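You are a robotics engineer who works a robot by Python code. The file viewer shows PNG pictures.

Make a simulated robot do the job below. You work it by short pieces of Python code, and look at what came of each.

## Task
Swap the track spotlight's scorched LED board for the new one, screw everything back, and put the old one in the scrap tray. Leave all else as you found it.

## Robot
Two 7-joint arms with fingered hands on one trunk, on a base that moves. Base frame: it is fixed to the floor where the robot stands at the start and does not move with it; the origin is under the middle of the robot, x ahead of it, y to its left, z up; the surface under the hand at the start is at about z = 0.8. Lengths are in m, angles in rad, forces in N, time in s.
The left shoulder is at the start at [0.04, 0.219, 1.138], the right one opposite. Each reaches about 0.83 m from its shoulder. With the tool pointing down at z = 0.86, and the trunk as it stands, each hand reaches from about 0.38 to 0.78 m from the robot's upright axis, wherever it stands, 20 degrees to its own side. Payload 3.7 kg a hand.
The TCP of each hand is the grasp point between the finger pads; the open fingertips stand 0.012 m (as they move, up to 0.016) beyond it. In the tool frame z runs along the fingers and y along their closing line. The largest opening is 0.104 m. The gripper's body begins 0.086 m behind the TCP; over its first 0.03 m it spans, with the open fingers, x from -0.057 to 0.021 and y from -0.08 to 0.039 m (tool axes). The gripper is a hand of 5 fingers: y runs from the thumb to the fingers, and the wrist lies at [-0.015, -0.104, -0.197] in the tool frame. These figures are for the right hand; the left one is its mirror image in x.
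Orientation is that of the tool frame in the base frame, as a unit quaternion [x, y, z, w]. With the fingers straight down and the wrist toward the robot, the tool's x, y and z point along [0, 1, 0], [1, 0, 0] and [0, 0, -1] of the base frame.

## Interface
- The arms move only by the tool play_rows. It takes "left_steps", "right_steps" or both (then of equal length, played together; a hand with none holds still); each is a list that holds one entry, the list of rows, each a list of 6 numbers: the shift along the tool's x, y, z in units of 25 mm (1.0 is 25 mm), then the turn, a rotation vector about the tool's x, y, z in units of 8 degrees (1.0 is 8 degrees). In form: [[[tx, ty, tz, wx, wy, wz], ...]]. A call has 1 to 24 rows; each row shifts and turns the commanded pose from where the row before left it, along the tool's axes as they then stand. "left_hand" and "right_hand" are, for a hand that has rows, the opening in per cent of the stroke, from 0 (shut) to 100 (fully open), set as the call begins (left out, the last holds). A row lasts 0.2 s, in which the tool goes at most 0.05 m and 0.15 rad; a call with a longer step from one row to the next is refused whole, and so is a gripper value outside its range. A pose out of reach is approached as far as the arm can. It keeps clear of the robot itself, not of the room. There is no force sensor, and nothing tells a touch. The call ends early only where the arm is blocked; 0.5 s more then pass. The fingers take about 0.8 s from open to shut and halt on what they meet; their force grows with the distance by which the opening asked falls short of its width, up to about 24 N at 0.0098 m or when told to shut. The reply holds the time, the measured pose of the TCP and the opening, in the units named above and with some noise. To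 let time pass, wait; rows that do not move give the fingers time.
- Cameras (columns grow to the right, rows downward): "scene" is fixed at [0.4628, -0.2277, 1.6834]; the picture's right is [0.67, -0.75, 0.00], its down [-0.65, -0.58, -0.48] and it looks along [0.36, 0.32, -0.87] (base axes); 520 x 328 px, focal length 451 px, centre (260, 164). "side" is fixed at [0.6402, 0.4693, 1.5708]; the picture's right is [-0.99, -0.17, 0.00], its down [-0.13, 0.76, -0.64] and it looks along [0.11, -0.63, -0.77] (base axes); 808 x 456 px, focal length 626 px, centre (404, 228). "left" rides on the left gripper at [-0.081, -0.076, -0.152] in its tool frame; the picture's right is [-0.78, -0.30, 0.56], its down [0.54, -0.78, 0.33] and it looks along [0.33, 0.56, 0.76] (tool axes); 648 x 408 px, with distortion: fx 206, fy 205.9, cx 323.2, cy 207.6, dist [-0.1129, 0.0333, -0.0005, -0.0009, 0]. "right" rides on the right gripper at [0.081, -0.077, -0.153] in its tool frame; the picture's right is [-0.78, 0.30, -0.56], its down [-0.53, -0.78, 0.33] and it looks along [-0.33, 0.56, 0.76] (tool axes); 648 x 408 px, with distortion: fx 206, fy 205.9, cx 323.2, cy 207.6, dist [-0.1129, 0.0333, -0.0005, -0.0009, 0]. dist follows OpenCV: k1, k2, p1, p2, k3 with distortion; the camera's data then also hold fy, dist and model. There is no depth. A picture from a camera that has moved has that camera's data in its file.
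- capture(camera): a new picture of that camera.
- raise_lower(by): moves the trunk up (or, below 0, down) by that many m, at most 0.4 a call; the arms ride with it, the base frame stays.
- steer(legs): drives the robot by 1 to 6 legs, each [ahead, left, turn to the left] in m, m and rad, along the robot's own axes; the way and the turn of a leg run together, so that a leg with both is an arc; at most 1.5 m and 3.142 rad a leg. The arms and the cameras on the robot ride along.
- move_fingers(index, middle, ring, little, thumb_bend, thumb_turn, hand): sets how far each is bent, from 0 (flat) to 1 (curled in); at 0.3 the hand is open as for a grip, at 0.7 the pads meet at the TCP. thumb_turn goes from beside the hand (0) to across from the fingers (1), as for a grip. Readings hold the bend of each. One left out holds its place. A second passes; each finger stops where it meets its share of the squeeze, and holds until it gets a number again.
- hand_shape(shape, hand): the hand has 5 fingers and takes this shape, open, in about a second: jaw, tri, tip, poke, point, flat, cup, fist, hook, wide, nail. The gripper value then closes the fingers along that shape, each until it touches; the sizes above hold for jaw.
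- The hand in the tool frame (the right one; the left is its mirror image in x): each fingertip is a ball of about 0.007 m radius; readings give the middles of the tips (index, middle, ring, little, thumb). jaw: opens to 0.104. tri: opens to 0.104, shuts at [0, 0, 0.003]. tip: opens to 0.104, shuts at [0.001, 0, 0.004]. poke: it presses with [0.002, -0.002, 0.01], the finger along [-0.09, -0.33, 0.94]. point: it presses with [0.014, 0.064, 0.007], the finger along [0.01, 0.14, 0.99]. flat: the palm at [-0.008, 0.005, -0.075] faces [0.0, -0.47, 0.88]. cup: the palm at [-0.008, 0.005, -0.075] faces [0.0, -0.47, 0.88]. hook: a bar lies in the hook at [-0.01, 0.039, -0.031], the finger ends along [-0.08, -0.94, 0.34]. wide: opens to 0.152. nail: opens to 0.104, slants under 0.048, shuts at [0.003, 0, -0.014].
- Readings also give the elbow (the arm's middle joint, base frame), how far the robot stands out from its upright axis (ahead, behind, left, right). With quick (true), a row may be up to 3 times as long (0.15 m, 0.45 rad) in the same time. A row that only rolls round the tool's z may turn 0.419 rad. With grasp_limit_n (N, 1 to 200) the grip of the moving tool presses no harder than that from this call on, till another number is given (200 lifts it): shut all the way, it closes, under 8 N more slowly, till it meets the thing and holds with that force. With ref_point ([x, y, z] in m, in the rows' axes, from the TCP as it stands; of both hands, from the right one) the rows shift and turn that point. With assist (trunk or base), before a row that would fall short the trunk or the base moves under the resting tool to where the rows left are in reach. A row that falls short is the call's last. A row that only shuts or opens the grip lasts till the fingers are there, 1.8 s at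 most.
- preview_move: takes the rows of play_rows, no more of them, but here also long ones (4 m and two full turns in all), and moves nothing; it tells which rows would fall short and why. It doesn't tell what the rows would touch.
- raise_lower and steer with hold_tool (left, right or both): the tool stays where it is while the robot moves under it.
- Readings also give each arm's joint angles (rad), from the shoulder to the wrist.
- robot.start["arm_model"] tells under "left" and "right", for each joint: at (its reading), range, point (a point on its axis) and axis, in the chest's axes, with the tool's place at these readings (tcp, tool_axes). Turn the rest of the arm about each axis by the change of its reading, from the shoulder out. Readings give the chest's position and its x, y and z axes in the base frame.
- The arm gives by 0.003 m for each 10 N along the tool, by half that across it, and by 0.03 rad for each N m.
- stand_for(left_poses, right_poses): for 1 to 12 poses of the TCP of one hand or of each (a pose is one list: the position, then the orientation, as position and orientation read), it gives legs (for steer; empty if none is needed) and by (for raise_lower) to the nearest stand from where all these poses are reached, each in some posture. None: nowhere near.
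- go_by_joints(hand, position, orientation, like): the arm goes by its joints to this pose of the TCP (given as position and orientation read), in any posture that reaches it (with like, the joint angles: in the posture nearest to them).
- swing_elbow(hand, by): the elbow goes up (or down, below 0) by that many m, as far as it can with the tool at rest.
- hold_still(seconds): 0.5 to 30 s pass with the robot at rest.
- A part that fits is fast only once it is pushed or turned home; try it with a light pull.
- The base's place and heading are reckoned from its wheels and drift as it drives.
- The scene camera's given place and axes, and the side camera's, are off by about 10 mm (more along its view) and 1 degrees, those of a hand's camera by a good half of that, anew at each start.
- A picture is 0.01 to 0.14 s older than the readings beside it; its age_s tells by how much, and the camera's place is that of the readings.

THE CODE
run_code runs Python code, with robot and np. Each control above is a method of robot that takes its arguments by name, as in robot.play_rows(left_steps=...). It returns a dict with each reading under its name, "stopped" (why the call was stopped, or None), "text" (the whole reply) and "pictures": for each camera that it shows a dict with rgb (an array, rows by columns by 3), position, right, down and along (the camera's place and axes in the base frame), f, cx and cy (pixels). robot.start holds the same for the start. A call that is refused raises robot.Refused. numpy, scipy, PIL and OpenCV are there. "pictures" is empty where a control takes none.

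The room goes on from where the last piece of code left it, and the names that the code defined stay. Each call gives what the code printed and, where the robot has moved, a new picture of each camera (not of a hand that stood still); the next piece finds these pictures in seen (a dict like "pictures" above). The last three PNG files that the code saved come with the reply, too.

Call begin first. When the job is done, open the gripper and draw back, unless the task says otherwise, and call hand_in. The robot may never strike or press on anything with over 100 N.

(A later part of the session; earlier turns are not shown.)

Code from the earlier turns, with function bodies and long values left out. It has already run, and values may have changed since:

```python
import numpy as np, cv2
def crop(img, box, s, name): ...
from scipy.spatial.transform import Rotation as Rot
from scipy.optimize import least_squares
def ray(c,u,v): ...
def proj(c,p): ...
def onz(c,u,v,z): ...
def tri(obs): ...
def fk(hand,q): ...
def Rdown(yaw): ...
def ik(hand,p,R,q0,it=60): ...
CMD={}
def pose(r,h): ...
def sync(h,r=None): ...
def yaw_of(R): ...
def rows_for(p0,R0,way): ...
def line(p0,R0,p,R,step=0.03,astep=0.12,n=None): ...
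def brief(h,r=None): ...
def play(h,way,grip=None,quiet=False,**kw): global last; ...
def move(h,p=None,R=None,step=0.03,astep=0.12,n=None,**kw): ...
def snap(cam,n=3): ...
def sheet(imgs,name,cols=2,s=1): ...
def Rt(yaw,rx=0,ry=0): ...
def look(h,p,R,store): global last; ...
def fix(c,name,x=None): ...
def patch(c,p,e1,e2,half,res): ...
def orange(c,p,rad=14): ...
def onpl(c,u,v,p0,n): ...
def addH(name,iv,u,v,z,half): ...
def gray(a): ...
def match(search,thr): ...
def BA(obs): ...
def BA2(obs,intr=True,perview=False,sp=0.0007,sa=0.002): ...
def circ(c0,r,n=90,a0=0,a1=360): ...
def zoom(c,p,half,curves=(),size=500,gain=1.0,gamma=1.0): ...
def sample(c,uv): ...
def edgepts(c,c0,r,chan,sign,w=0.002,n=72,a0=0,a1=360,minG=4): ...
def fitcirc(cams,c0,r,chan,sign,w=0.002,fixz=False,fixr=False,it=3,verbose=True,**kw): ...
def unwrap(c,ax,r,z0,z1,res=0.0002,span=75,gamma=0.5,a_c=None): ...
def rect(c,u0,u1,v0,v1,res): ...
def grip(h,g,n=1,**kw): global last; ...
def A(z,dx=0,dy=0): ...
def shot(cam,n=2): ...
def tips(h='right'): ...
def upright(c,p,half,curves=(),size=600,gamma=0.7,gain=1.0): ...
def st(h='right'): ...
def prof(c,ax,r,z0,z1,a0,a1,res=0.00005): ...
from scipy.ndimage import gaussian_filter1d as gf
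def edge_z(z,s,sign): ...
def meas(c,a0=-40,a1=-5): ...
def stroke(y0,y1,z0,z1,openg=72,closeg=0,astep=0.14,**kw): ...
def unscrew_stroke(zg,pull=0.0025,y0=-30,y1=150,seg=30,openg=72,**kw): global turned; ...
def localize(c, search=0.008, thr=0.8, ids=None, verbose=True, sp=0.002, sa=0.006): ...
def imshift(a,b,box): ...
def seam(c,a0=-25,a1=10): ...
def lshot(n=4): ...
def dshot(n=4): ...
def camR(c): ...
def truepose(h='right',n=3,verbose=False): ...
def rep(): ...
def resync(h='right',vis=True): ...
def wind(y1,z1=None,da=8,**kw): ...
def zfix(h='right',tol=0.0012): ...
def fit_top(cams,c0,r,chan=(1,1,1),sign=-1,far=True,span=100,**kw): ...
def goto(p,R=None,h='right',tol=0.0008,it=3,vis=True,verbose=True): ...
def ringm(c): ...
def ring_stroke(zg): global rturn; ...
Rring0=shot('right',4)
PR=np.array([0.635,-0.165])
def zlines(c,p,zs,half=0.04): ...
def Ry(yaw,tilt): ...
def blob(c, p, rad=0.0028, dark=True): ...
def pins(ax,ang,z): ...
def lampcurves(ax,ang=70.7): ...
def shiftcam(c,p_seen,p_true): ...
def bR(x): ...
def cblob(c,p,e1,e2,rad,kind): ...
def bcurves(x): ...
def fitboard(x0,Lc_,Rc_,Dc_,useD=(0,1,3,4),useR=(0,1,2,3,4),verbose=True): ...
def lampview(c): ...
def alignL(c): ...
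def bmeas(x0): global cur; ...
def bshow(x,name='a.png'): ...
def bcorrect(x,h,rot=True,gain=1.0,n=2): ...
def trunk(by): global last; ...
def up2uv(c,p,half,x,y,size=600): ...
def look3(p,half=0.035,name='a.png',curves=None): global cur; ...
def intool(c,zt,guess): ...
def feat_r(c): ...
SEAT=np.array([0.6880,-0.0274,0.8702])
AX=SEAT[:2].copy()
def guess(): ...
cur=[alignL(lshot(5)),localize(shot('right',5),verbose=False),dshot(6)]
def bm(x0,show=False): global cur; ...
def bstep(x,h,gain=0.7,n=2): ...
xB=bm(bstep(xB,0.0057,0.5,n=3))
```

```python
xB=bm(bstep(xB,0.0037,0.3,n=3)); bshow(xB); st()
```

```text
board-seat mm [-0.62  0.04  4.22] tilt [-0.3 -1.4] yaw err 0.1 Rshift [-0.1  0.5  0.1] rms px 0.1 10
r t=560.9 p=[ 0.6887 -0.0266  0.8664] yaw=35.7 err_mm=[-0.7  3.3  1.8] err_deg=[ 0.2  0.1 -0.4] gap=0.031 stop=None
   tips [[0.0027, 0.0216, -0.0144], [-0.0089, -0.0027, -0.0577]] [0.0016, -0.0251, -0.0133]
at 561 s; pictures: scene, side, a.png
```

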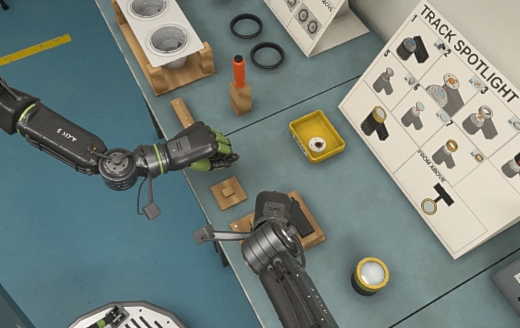

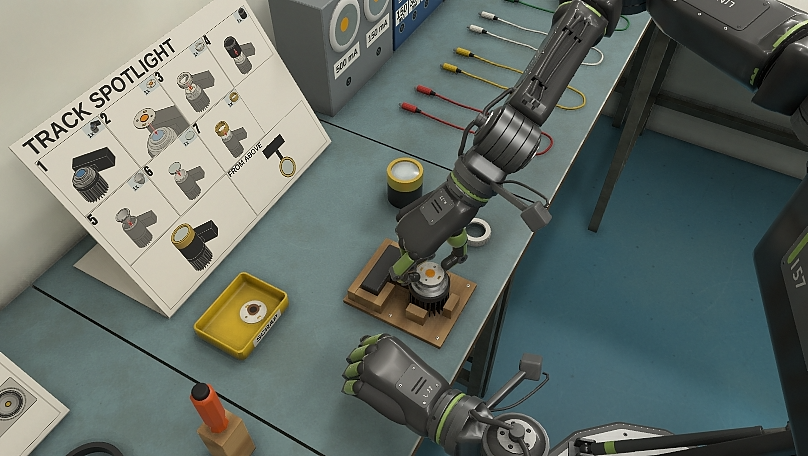

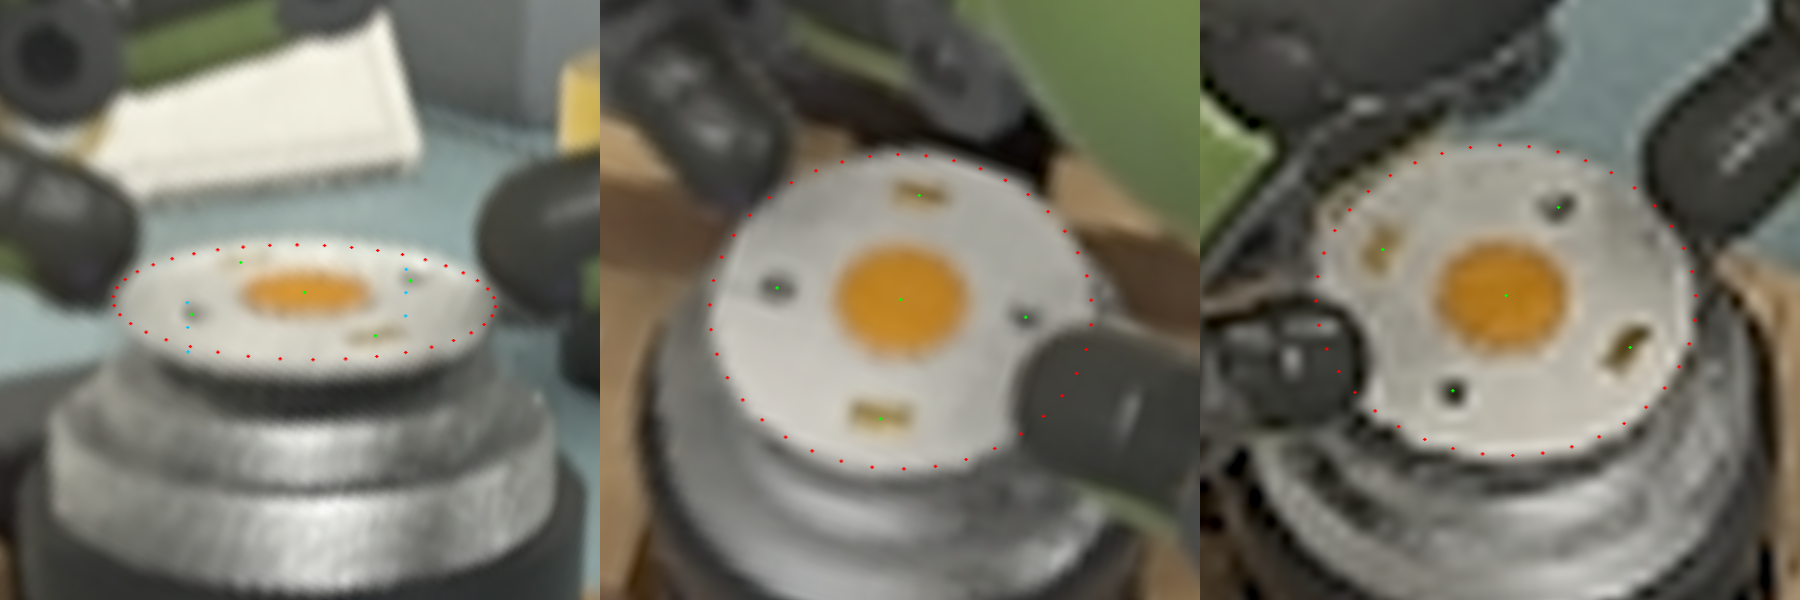

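```python
xB=bm(bstep(xB,0.0015,0.6,n=4)); bshow(xB); st()
```

```text
board-seat mm [-0.52 -0.11  1.61] tilt [ 2.2 -0.2] yaw err 0.3 Rshift [-0.4  0.3  0.4] rms px 0.15 10
r t=561.8 p=[ 0.6897 -0.0272  0.863 ] yaw=35.7 err_mm=[-0.1  2.8  1.1] err_deg=[ 0.2  0.1 -0.4] gap=0.0311 stop=None
   tips [[0.0027, 0.0216, -0.0144], [-0.0089, -0.0027, -0.0577]] [0.0016, -0.0251, -0.0133]
at 562 s; pictures: scene, side, a.png
```

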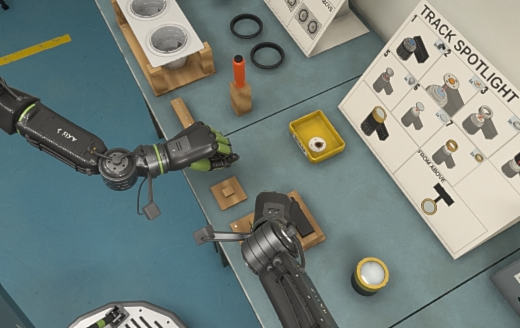

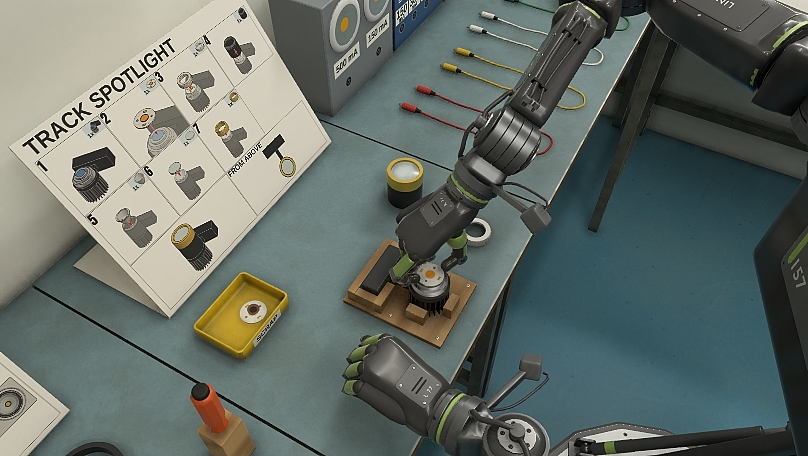

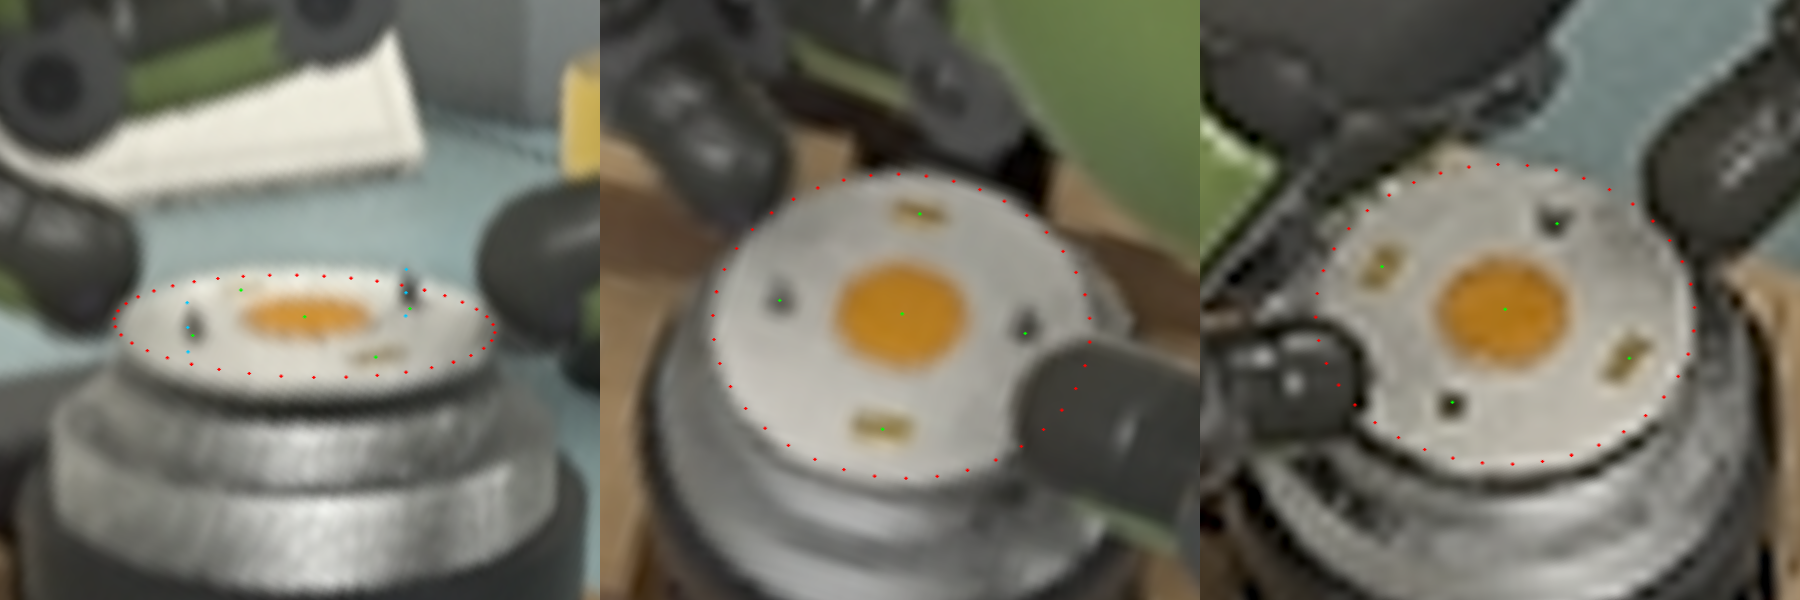

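```python
grip('right',42,n=3,grasp_limit_n=200); st()
move('right',CMD['right'][0]+[0,0,0.012],step=0.003,quiet=True)
move('right',CMD['right'][0]+[0,0,0.03],step=0.01,quiet=True)
move('right',[0.75,-0.11,0.91],20,step=0.02)
last=robot.hand_shape(shape='tri',hand='right')
cur=[alignL(lshot(6)),localize(shot('right',5)),dshot(6)]
ob2=fit_top(cur,[*AX,0.872],0.019,span=110)
sheet([upright(c,A(0.868),0.03,gamma=1.0) for c in cur],'a.png',cols=3)
```

```text
r t=563.4 p=[ 0.6905 -0.0277  0.8612] yaw=35.7 err_mm=[ 0.7  2.3 -0.7] err_deg=[ 0.2  0.1 -0.4] gap=0.0435 stop=None
   tips [[0.0009, 0.0292, -0.0138], [-0.0091, -0.0043, -0.047]] [0.0011, -0.0301, -0.0145]
r t=567.6 p=[ 0.7501 -0.1096  0.9094] yaw=20.0 err_mm=[ 0.1  0.4 -0.6] err_deg=[-0.1  0.1 -0. ] gap=0.0435 stop=None
['s2', 's3', 'ring2', 'sh0', 'sh1', 'sh2', 'sh3', 'sh4', 'sh6', 'sh8'] shift mm [-1.3  0.2  1.2] rot [ 0.   -0.14 -0.02] res 0.06
circle [687.61 -27.63 872.05  18.72] n 145 med 0.18
at 569 s; pictures: scene, right, side, a.png
```

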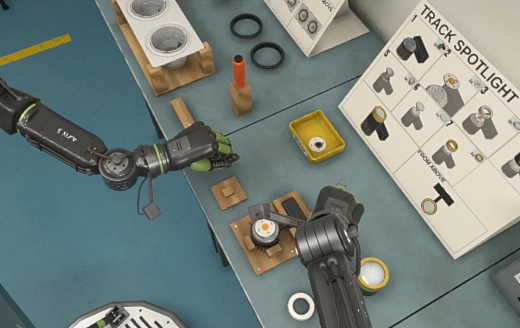

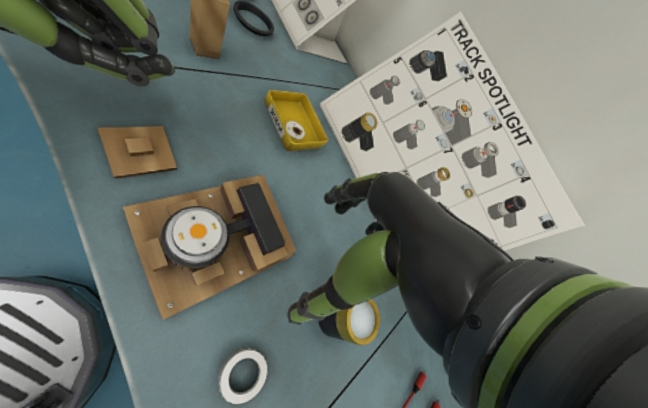

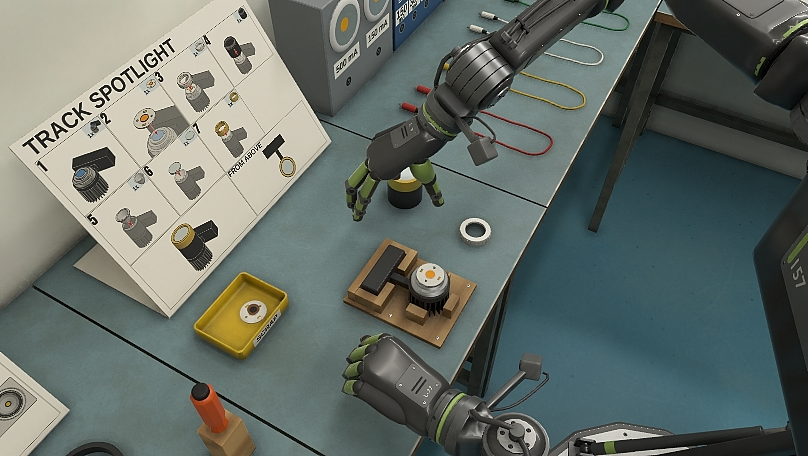

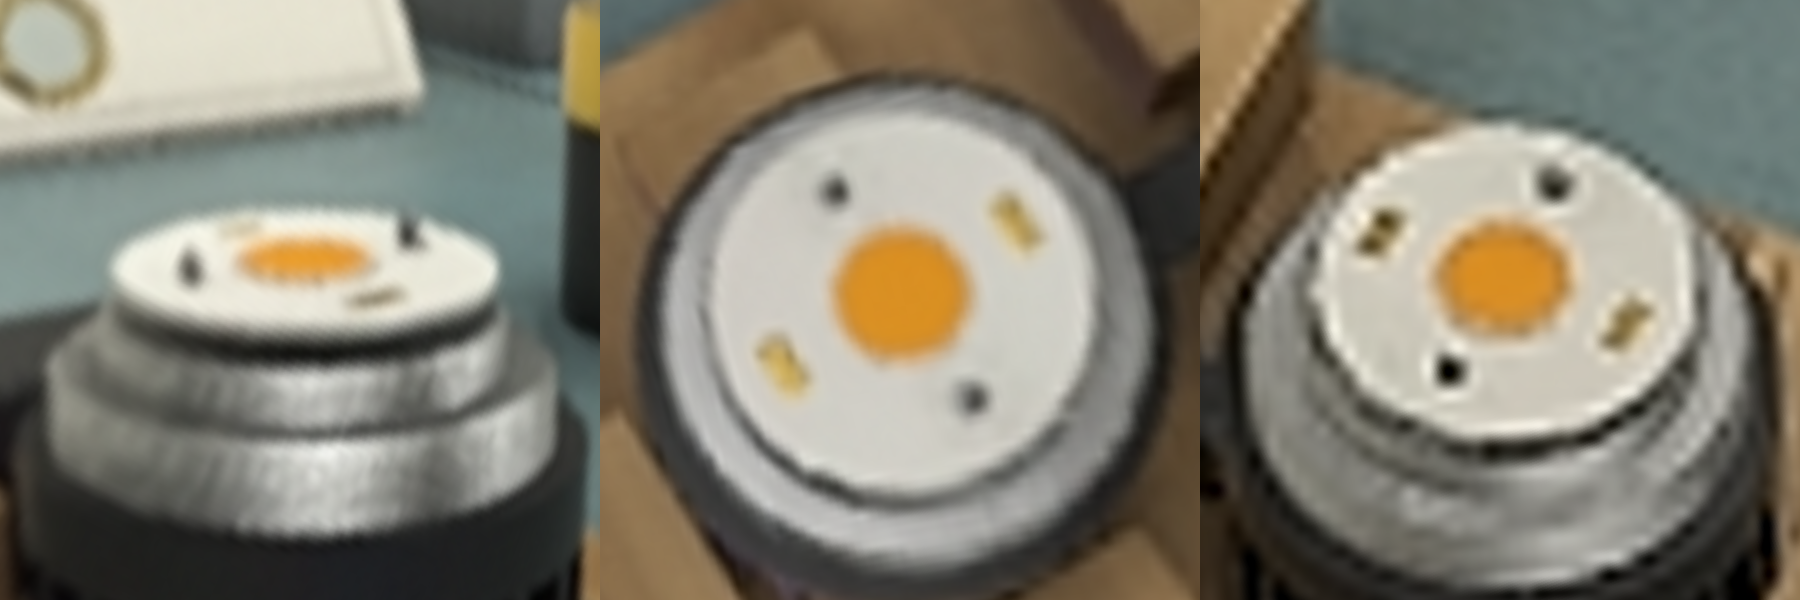

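```python
AX=np.array([0.6878,-0.0275])
rr=fit_top([cur[1],cur[2]],[PR[0]-0.002,PR[1]-0.001,0.8133],0.0237,span=100,w=0.004,fixz=True)
for c in cur[1:]: fit_top([c],rr[:3],0.0237,span=100,w=0.003,fixz=True,fixr=True)
PR2=rr[:2].copy()
move('right',[*PR2,0.90],30,grip=66,step=0.02)
move('right',[*PR2,0.835],step=0.012)
Ra=shot('right',4); r2=fit_top([Ra],rr[:3],0.0237,span=100,w=0.003,fixz=True,fixr=True); brief('right')
goto([*PR2,0.8135],30,it=2,tol=0.001); st()
sheet([upright(c,[*PR2,0.81],0.045,[circ(rr[:3],0.0237,40),tips()[[0,1,4]]],gamma=1) for c in [dshot(),localize(shot('right',3))]],'a.png',cols=2)
```

```text
circle [ 635.1  -167.22  813.3    24.09] n 98 med 0.18
circle [ 634.97 -167.87  813.3    23.7 ] n 52 med 0.17
circle [ 635.22 -167.46  813.3    23.7 ] n 52 med 0.1
r t=570.5 p=[ 0.6342 -0.1663  0.9   ] yaw=29.8 err_mm=[-0.9  0.9  0. ] err_deg=[-0.   0.2 -0.2] gap=0.0706 stop=None
r t=572.1 p=[ 0.6343 -0.1652  0.8335] yaw=29.7 err_mm=[-0.8  2.  -1.5] err_deg=[ 0.   0.3 -0.3] gap=0.0707 stop=None
circle [ 633.99 -166.76  813.3    23.7 ] n 52 med 0.21
r t=572.1 p=[ 0.6343 -0.1652  0.8335] yaw=29.7 err_mm=[-0.8  2.  -1.5] err_deg=[ 0.   0.3 -0.3] gap=0.0707 stop=None
  goto err [-0.6 -0.4 -0.5] [ 0.05  0.3  -0.11]
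  goto err [0.5 0.9 1.7] [ 0.23 -0.34 -0.12]
r t=573.6 p=[ 0.6351 -0.1654  0.8148] yaw=29.7 err_mm=[0.  1.8 1.3] err_deg=[ 0.2 -0.4 -0.3] gap=0.0707 stop=None
   tips [[0.0081, 0.0411, 0.004], [-0.0089, 0.0407, 0.0033]] [0.0, -0.0431, 0.0026]
['sh0', 'sh1', 'sh2', 'sh3', 'sh4', 'sh5', 'sh6', 'sh7'] shift mm [ 0.8 -2.2  0.9] rot [ 0.18 -0.18 -0.14] res 0.06
at 574 s; pictures: scene, right, side, a.png
```

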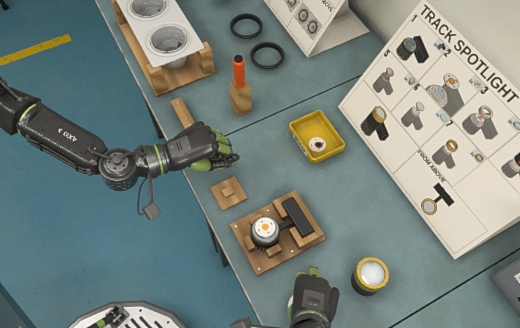

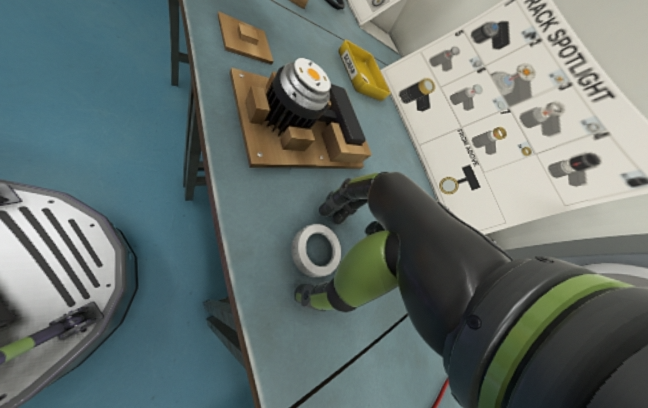

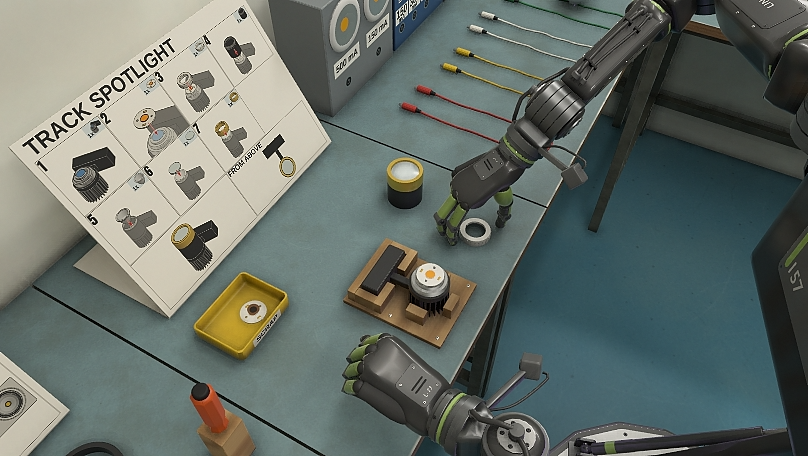

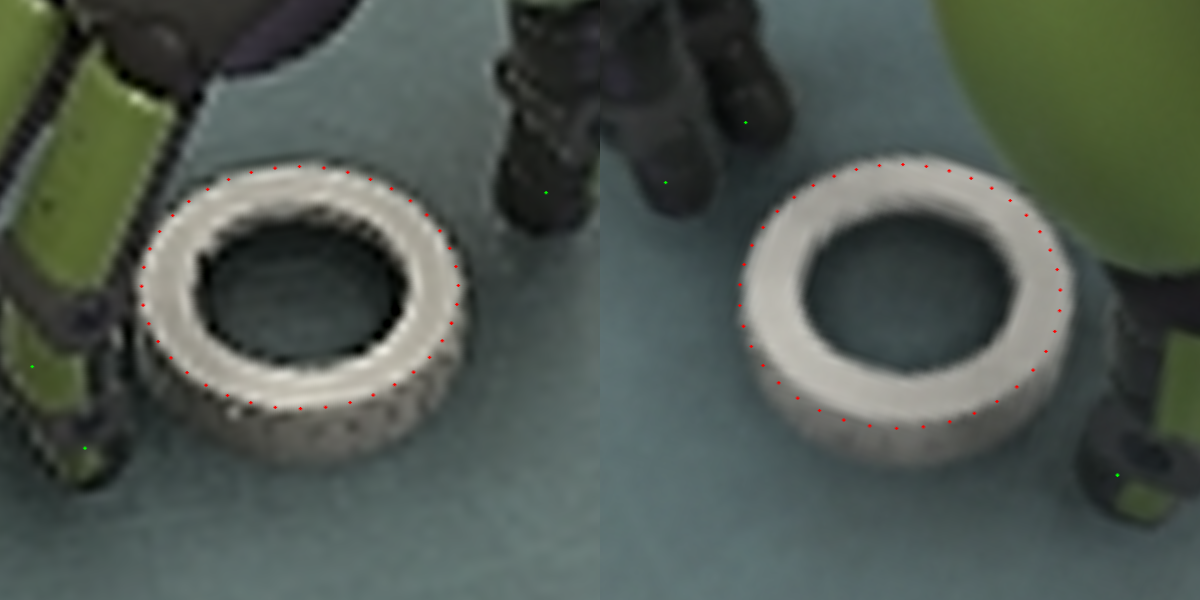

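```python
move('right',CMD['right'][0]+[0,-0.0005,-0.0026],n=2)
grip('right',54); st()
grip('right',0,n=4,grasp_limit_n=7); st()
move('right',CMD['right'][0]+[0,0,0.008],step=0.002); st()
Ra=shot('right',4)
sheet([upright(c,[*PR2,0.818],0.045,gamma=1) for c in [dshot(),Ra]]+[cv2.resize(c['rgb'][215:285,285:355],(600,600),interpolation=cv2.INTER_CUBIC) for c in [Rring0,Ra]],'a.png',cols=2)
```

```text
r t=574.2 p=[ 0.635  -0.1661  0.8114] yaw=29.6 err_mm=[-0.1  1.6  0.5] err_deg=[ 0.1 -0.3 -0.4] gap=0.0707 stop=None
r t=576.1 p=[ 0.6348 -0.1661  0.8114] yaw=29.6 err_mm=[-0.3  1.6  0.5] err_deg=[ 0.1 -0.3 -0.4] gap=0.0566 stop=None
   tips [[0.0085, 0.0344, 0.003], [-0.009, 0.0357, 0.0039]] [0.0009, -0.0363, 0.0033]
r t=577.6 p=[ 0.635  -0.166   0.8117] yaw=29.6 err_mm=[-0.1  1.7  0.8] err_deg=[ 0.1 -0.3 -0.4] gap=0.0409 stop=None
   tips [[0.0086, 0.0285, 0.0044], [-0.01, 0.0278, 0.0044]] [0.0003, -0.0304, 0.0027]
r t=578.9 p=[ 0.6352 -0.1668  0.8191] yaw=29.6 err_mm=[0.1 0.9 0.2] err_deg=[ 0.1 -0.3 -0.4] gap=0.0408 stop=None
r t=578.9 p=[ 0.6352 -0.1668  0.8191] yaw=29.6 err_mm=[0.1 0.9 0.2] err_deg=[ 0.1 -0.3 -0.4] gap=0.0408 stop=None
   tips [[0.0086, 0.0285, 0.0044], [-0.01, 0.0278, 0.0044]] [0.0003, -0.0304, 0.0027]
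at 579 s; pictures: scene, right, side, a.png
```

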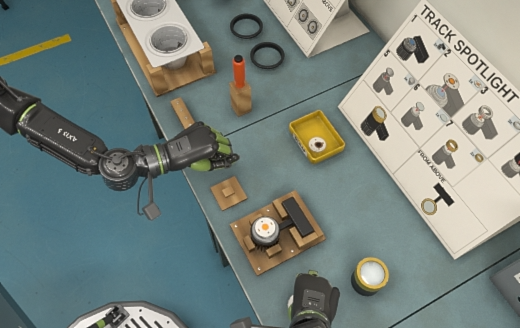

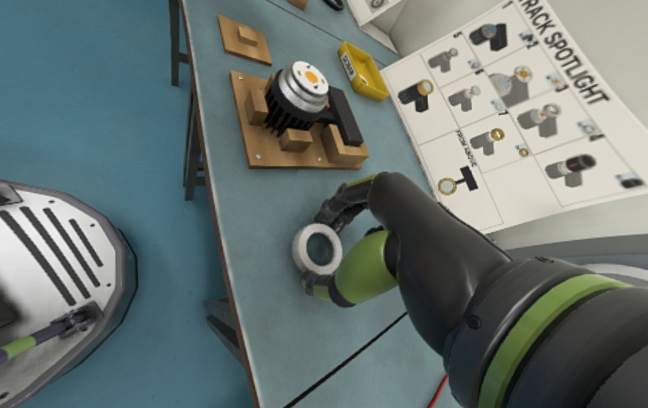

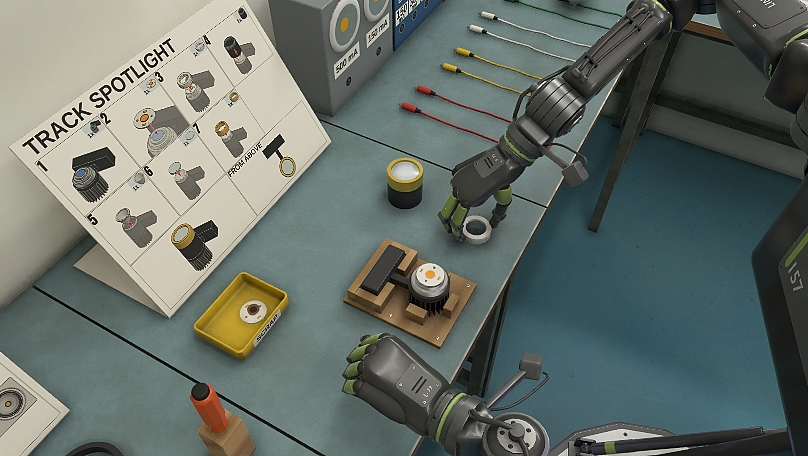

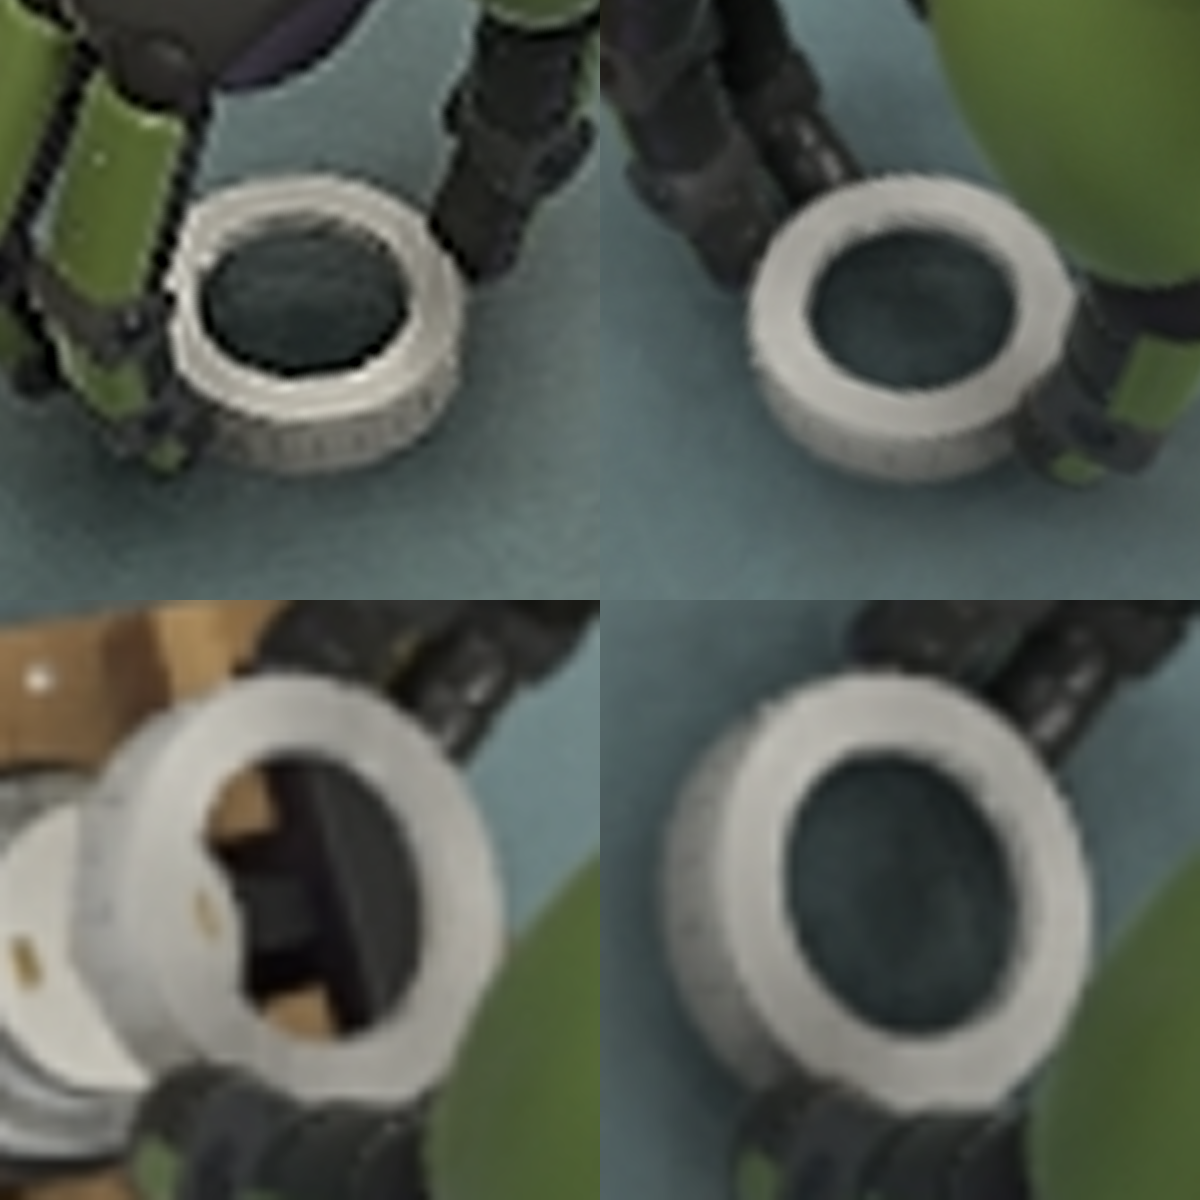

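```python
def fitcyl(x0,spec,it=3,w=0.0018,verbose=True,minG=8):
    # spec: (camera, radius, dz, 'far'/'near', span, sign, channel); x = centre xyz, tilt rx, ry
    x=np.array(x0[:5],float)
    for _ in range(it):
        R=Rot.from_rotvec([x[3],x[4],0]).as_matrix(); E=[]
        for c,r,dz,side,span,sign,chan in spec:
            d=x[:2]-c['position'][:2]; ac=np.arctan2(d[1],d[0])+(0 if side=='far' else np.pi)
            sp=(-span,span) if np.isscalar(span) else span
            a=ac+np.radians(np.linspace(*sp,30)); ring=lambda a,x_,R_: np.c_[r*np.cos(a),r*np.sin(a),dz+0*a]@R_.T+x_[:3]
            uv=proj(c,ring(a,x,R)); t=proj(c,ring(a+0.01,x,R))-uv; t/=np.linalg.norm(t,axis=1)[:,None]; n=np.c_[t[:,1],-t[:,0]]
            n*=np.sign(((uv-proj(c,x[:3]+R@[0,0,dz]))*n).sum(1))[:,None]
            pxm=np.linalg.norm(proj(c,x[:3]+0.001*c['right'])-proj(c,x[:3]))
            s=np.linspace(-1,1,41)*max(w*1000*pxm,2.0); S=sample(c,uv[:,None]+s[None,:,None]*n[:,None])@np.array(chan,float)
            g=gf(S,1.5,axis=1,order=1)*sign/(s[1]-s[0]); k=g.argmax(1); ok=(k>2)&(k<38)&(g.max(1)>minG)
            E.append((c,r,dz,a[ok],(uv+s[k][:,None]*n)[ok],n[ok]))
        def f(y):
            R=Rot.from_rotvec([y[3],y[4],0]).as_matrix()
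            return np.r_[np.concatenate([((proj(c,np.c_[r*np.cos(a),r*np.sin(a),dz+0*a]@R.T+y[:3])-e)*n).sum(1) for c,r,dz,a,e,n in E if len(a)]),y[3:5]*2]
        s=least_squares(f,x,loss='cauchy',f_scale=0.2,x_scale=[.001]*3+[.03]*2); x=s.x
    if verbose: print('centre-axis mm',np.round((x[:2]-AX)*1000,2),'z',round(x[2]*1000,2),'tilt',np.degrees(x[3:]).round(1),'n',[len(e[3]) for e in E],'med px',np.median(np.abs(s.fun)).round(2))
    return x
def cyc(x,r,dz,n=40): return circ([0,0,dz],r,n)@Rot.from_rotvec([x[3],x[4],0]).as_matrix().T+x[:3]
Y=(0.33,0.34,0.33)
def ringfit(x0):
    global cur
    cur=[alignL(lshot(4)),localize(shot('right',4),verbose=False),dshot(5)]; L_,R_,D_=cur
    return fitcyl(x0,[(R_,0.0240,0,'far',(-60,60),-1,Y),(D_,0.0240,0,'far',60,-1,Y),(R_,0.0163,0,'near',70,1,Y),(D_,0.0163,0,'near',70,1,Y),(L_,0.0245,-0.0125,'near',55,-1,Y),(D_,0.0245,-0.0125,'near',45,-1,Y)])
def ringshow(x,name='a.png'):
    sheet([upright(c,A(0.874),0.038,[cyc(x,0.024,0),cyc(x,0.0245,-0.0125),cyc(x,0.0163,0)],gamma=0.9) for c in cur],name,cols=3)
p0=CMD['right'][0].copy()
way=line(*CMD['right'],[p0[0],p0[1],0.905],Rdown(32),step=0.012); way+=line(*way[-1],A(0.905),Rdown(36),step=0.015); way+=line(*way[-1],A(0.888),Rdown(36),step=0.004)
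play('right',way); st()
p,R=pose(last,'right'); xR=ringfit(np.r_[p+[0,0,0.002],0,0]); ringshow(xR)
```

```text
r t=583.9 p=[ 0.6884 -0.0243  0.8893] yaw=35.9 err_mm=[0.6 3.2 1.3] err_deg=[-0.1 -0.1 -0.1] gap=0.0408 stop=None
r t=583.9 p=[ 0.6884 -0.0243  0.8893] yaw=35.9 err_mm=[0.6 3.2 1.3] err_deg=[-0.1 -0.1 -0.1] gap=0.0408 stop=None
   tips [[0.0086, 0.0285, 0.0044], [-0.01, 0.0278, 0.0044]] [0.0003, -0.0304, 0.0027]
centre-axis mm [-0.41  1.27] z 890.08 tilt [ 0.5 -0.6] n [30, 29, 30, 30, 26, 26] med px 0.2
at 584 s; pictures: scene, right, side, a.png
```

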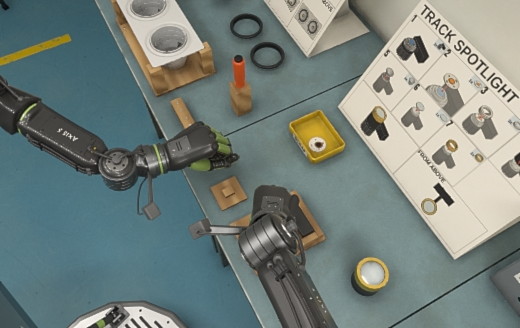

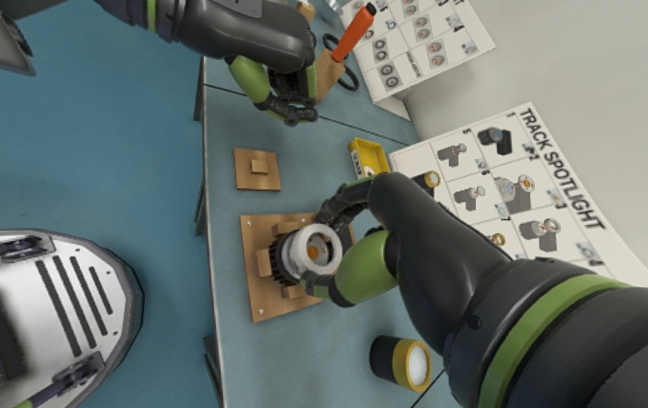

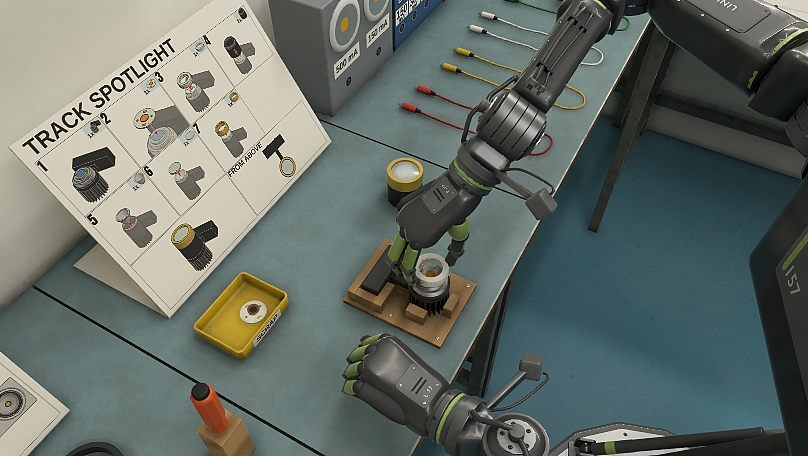

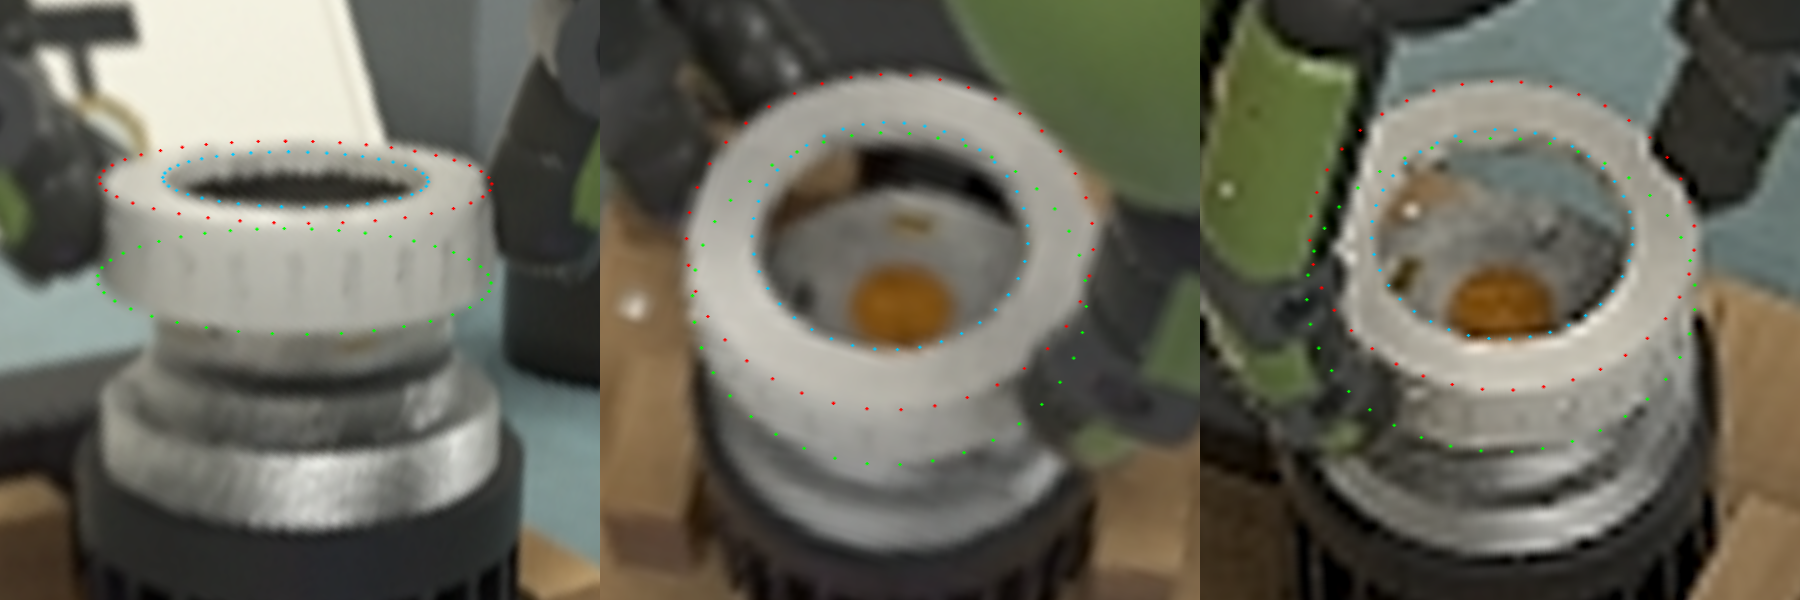

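```python
def cstep(x,z,gain=0.7,n=2):
    d=np.r_[(AX-x[:2])*gain,z-x[2]]
    assert np.linalg.norm(d[:2])<0.004 and abs(d[2])<0.012, d
    move('right',CMD['right'][0]+d,n=n,quiet=True); y=x.copy(); y[:3]+=d; return y
xR=ringfit(cstep(xR,0.8868,0.9))
for k in range(3):
    if np.linalg.norm(xR[:2]-AX)<0.0005: break
    xR=ringfit(cstep(xR,0.8862,0.6,1))
if np.linalg.norm(xR[:2]-AX)<0.0008:
    xR=ringfit(cstep(xR,0.8828,0.5,3))
ringshow(xR); st()
```

```text
centre-axis mm [-0.4 -0.6] z 886.02 tilt [0.6 0.2] n [30, 29, 30, 30, 30, 24] med px 0.22
centre-axis mm [ 0.7  -0.85] z 885.79 tilt [0.8 0.3] n [30, 28, 30, 30, 30, 22] med px 0.22
centre-axis mm [-0.57  0.02] z 886.72 tilt [0.6 0.1] n [30, 29, 30, 30, 29, 25] med px 0.2
centre-axis mm [0.52 0.26] z 886.38 tilt [0.6 1.1] n [30, 29, 30, 30, 30, 26] med px 0.22
centre-axis mm [0.04 0.35] z 883.27 tilt [1.2 0.5] n [30, 30, 30, 30, 30, 30] med px 0.25
r t=587.2 p=[ 0.6884 -0.0249  0.8813] yaw=35.9 err_mm=[0.3 3.  0.1] err_deg=[-0.   0.  -0.1] gap=0.0415 stop=None
   tips [[0.008, 0.0277, 0.0043], [-0.0074, 0.0278, 0.0034]] [0.0003, -0.0304, 0.0027]
at 587 s; pictures: scene, right, side, a.png
```

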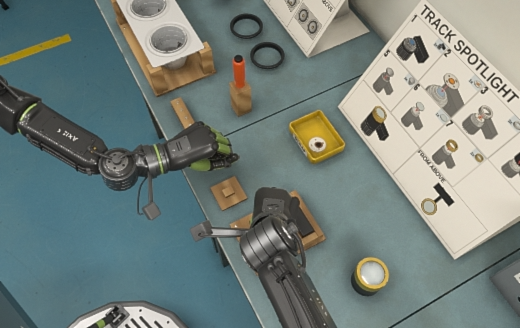

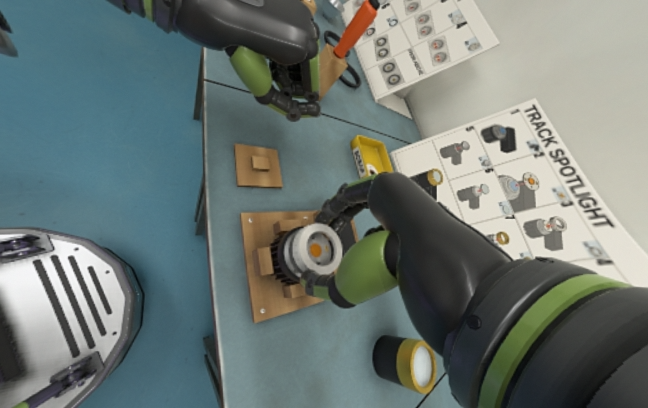

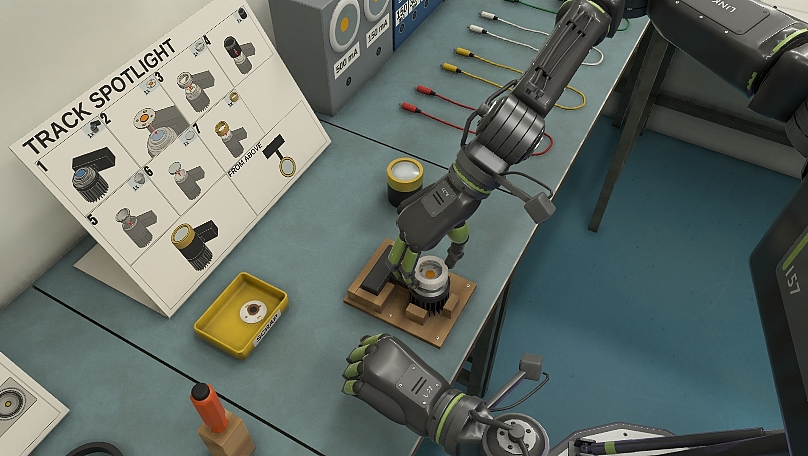

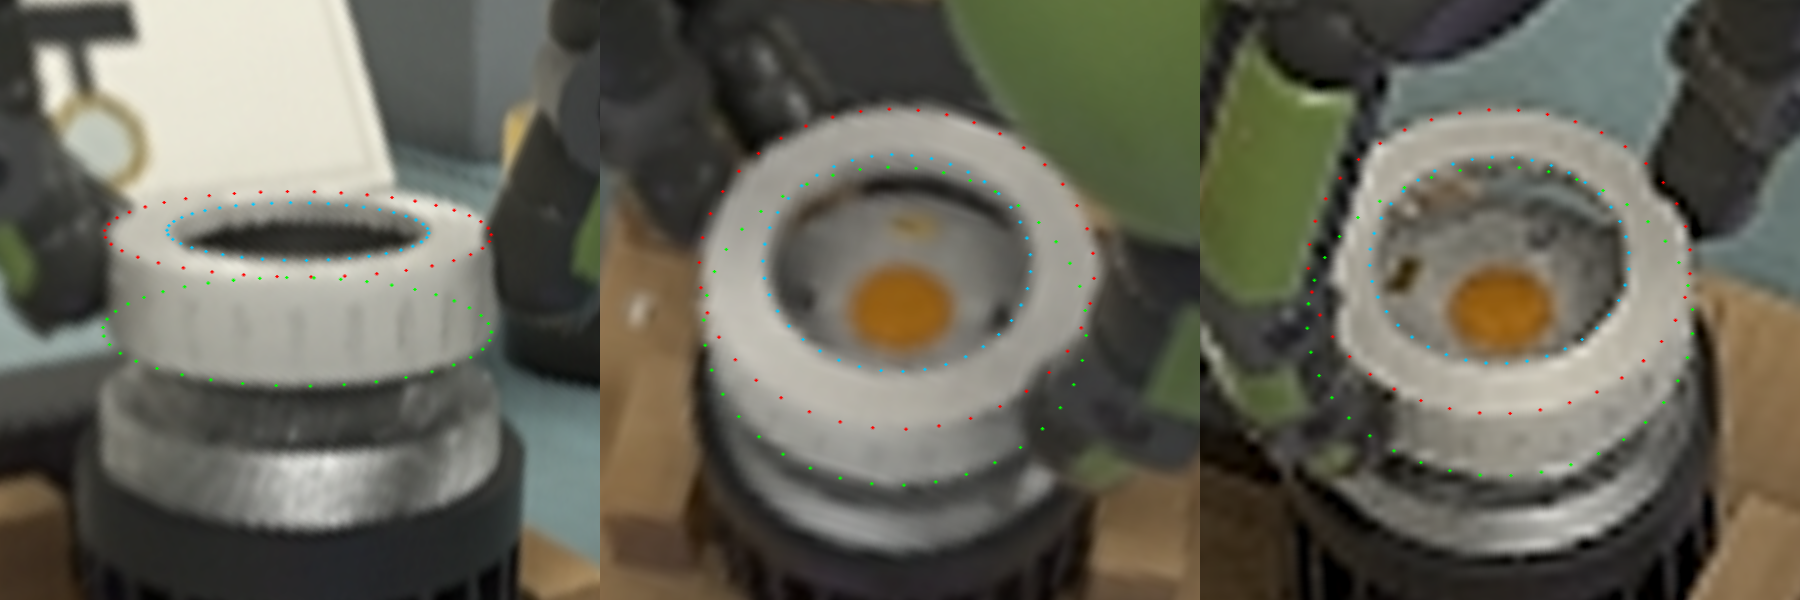

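```python
xR=ringfit(cstep(xR,0.8800,0.5,3)); st()
if abs(xR[2]-0.880)<0.0012 and np.abs(xR[3:5]).max()<0.05:
    xR=ringfit(cstep(xR,0.8778,0.4,3)); st()
    ringshow(xR,'a.png')
    grip('right',64,n=2,grasp_limit_n=200)
    xR=ringfit(xR); print(ringm(cur[0])); ringshow(xR,'b.png')
else: ringshow(xR)
```

```text
centre-axis mm [0.55 1.23] z 881.07 tilt [0.4 0.9] n [30, 29, 30, 30, 30, 29] med px 0.21
r t=588.1 p=[ 0.6893 -0.0258  0.8787] yaw=35.9 err_mm=[1.2 2.3 0.8] err_deg=[-0.1 -0.1 -0.1] gap=0.0415 stop=None
   tips [[0.008, 0.0277, 0.0043], [-0.0074, 0.0278, 0.0034]] [0.0003, -0.0304, 0.0027]
centre-axis mm [-0.09  0.74] z 878.2 tilt [1.6 0.2] n [30, 29, 29, 30, 30, 30] med px 0.24
r t=588.7 p=[ 0.6876 -0.0261  0.8755] yaw=35.9 err_mm=[-0.2  2.5  0.8] err_deg=[ 0.1 -0.2 -0.1] gap=0.0419 stop=None
   tips [[0.008, 0.0277, 0.0043], [-0.0074, 0.0278, 0.0034]] [0.0003, -0.0304, 0.0027]
centre-axis mm [-0.    0.82] z 878.24 tilt [2.  0.1] n [30, 30, 30, 30, 30, 30] med px 0.24
[878.48 854.17  24.3 ]
at 590 s; pictures: scene, right, side, a.png, b.png
```

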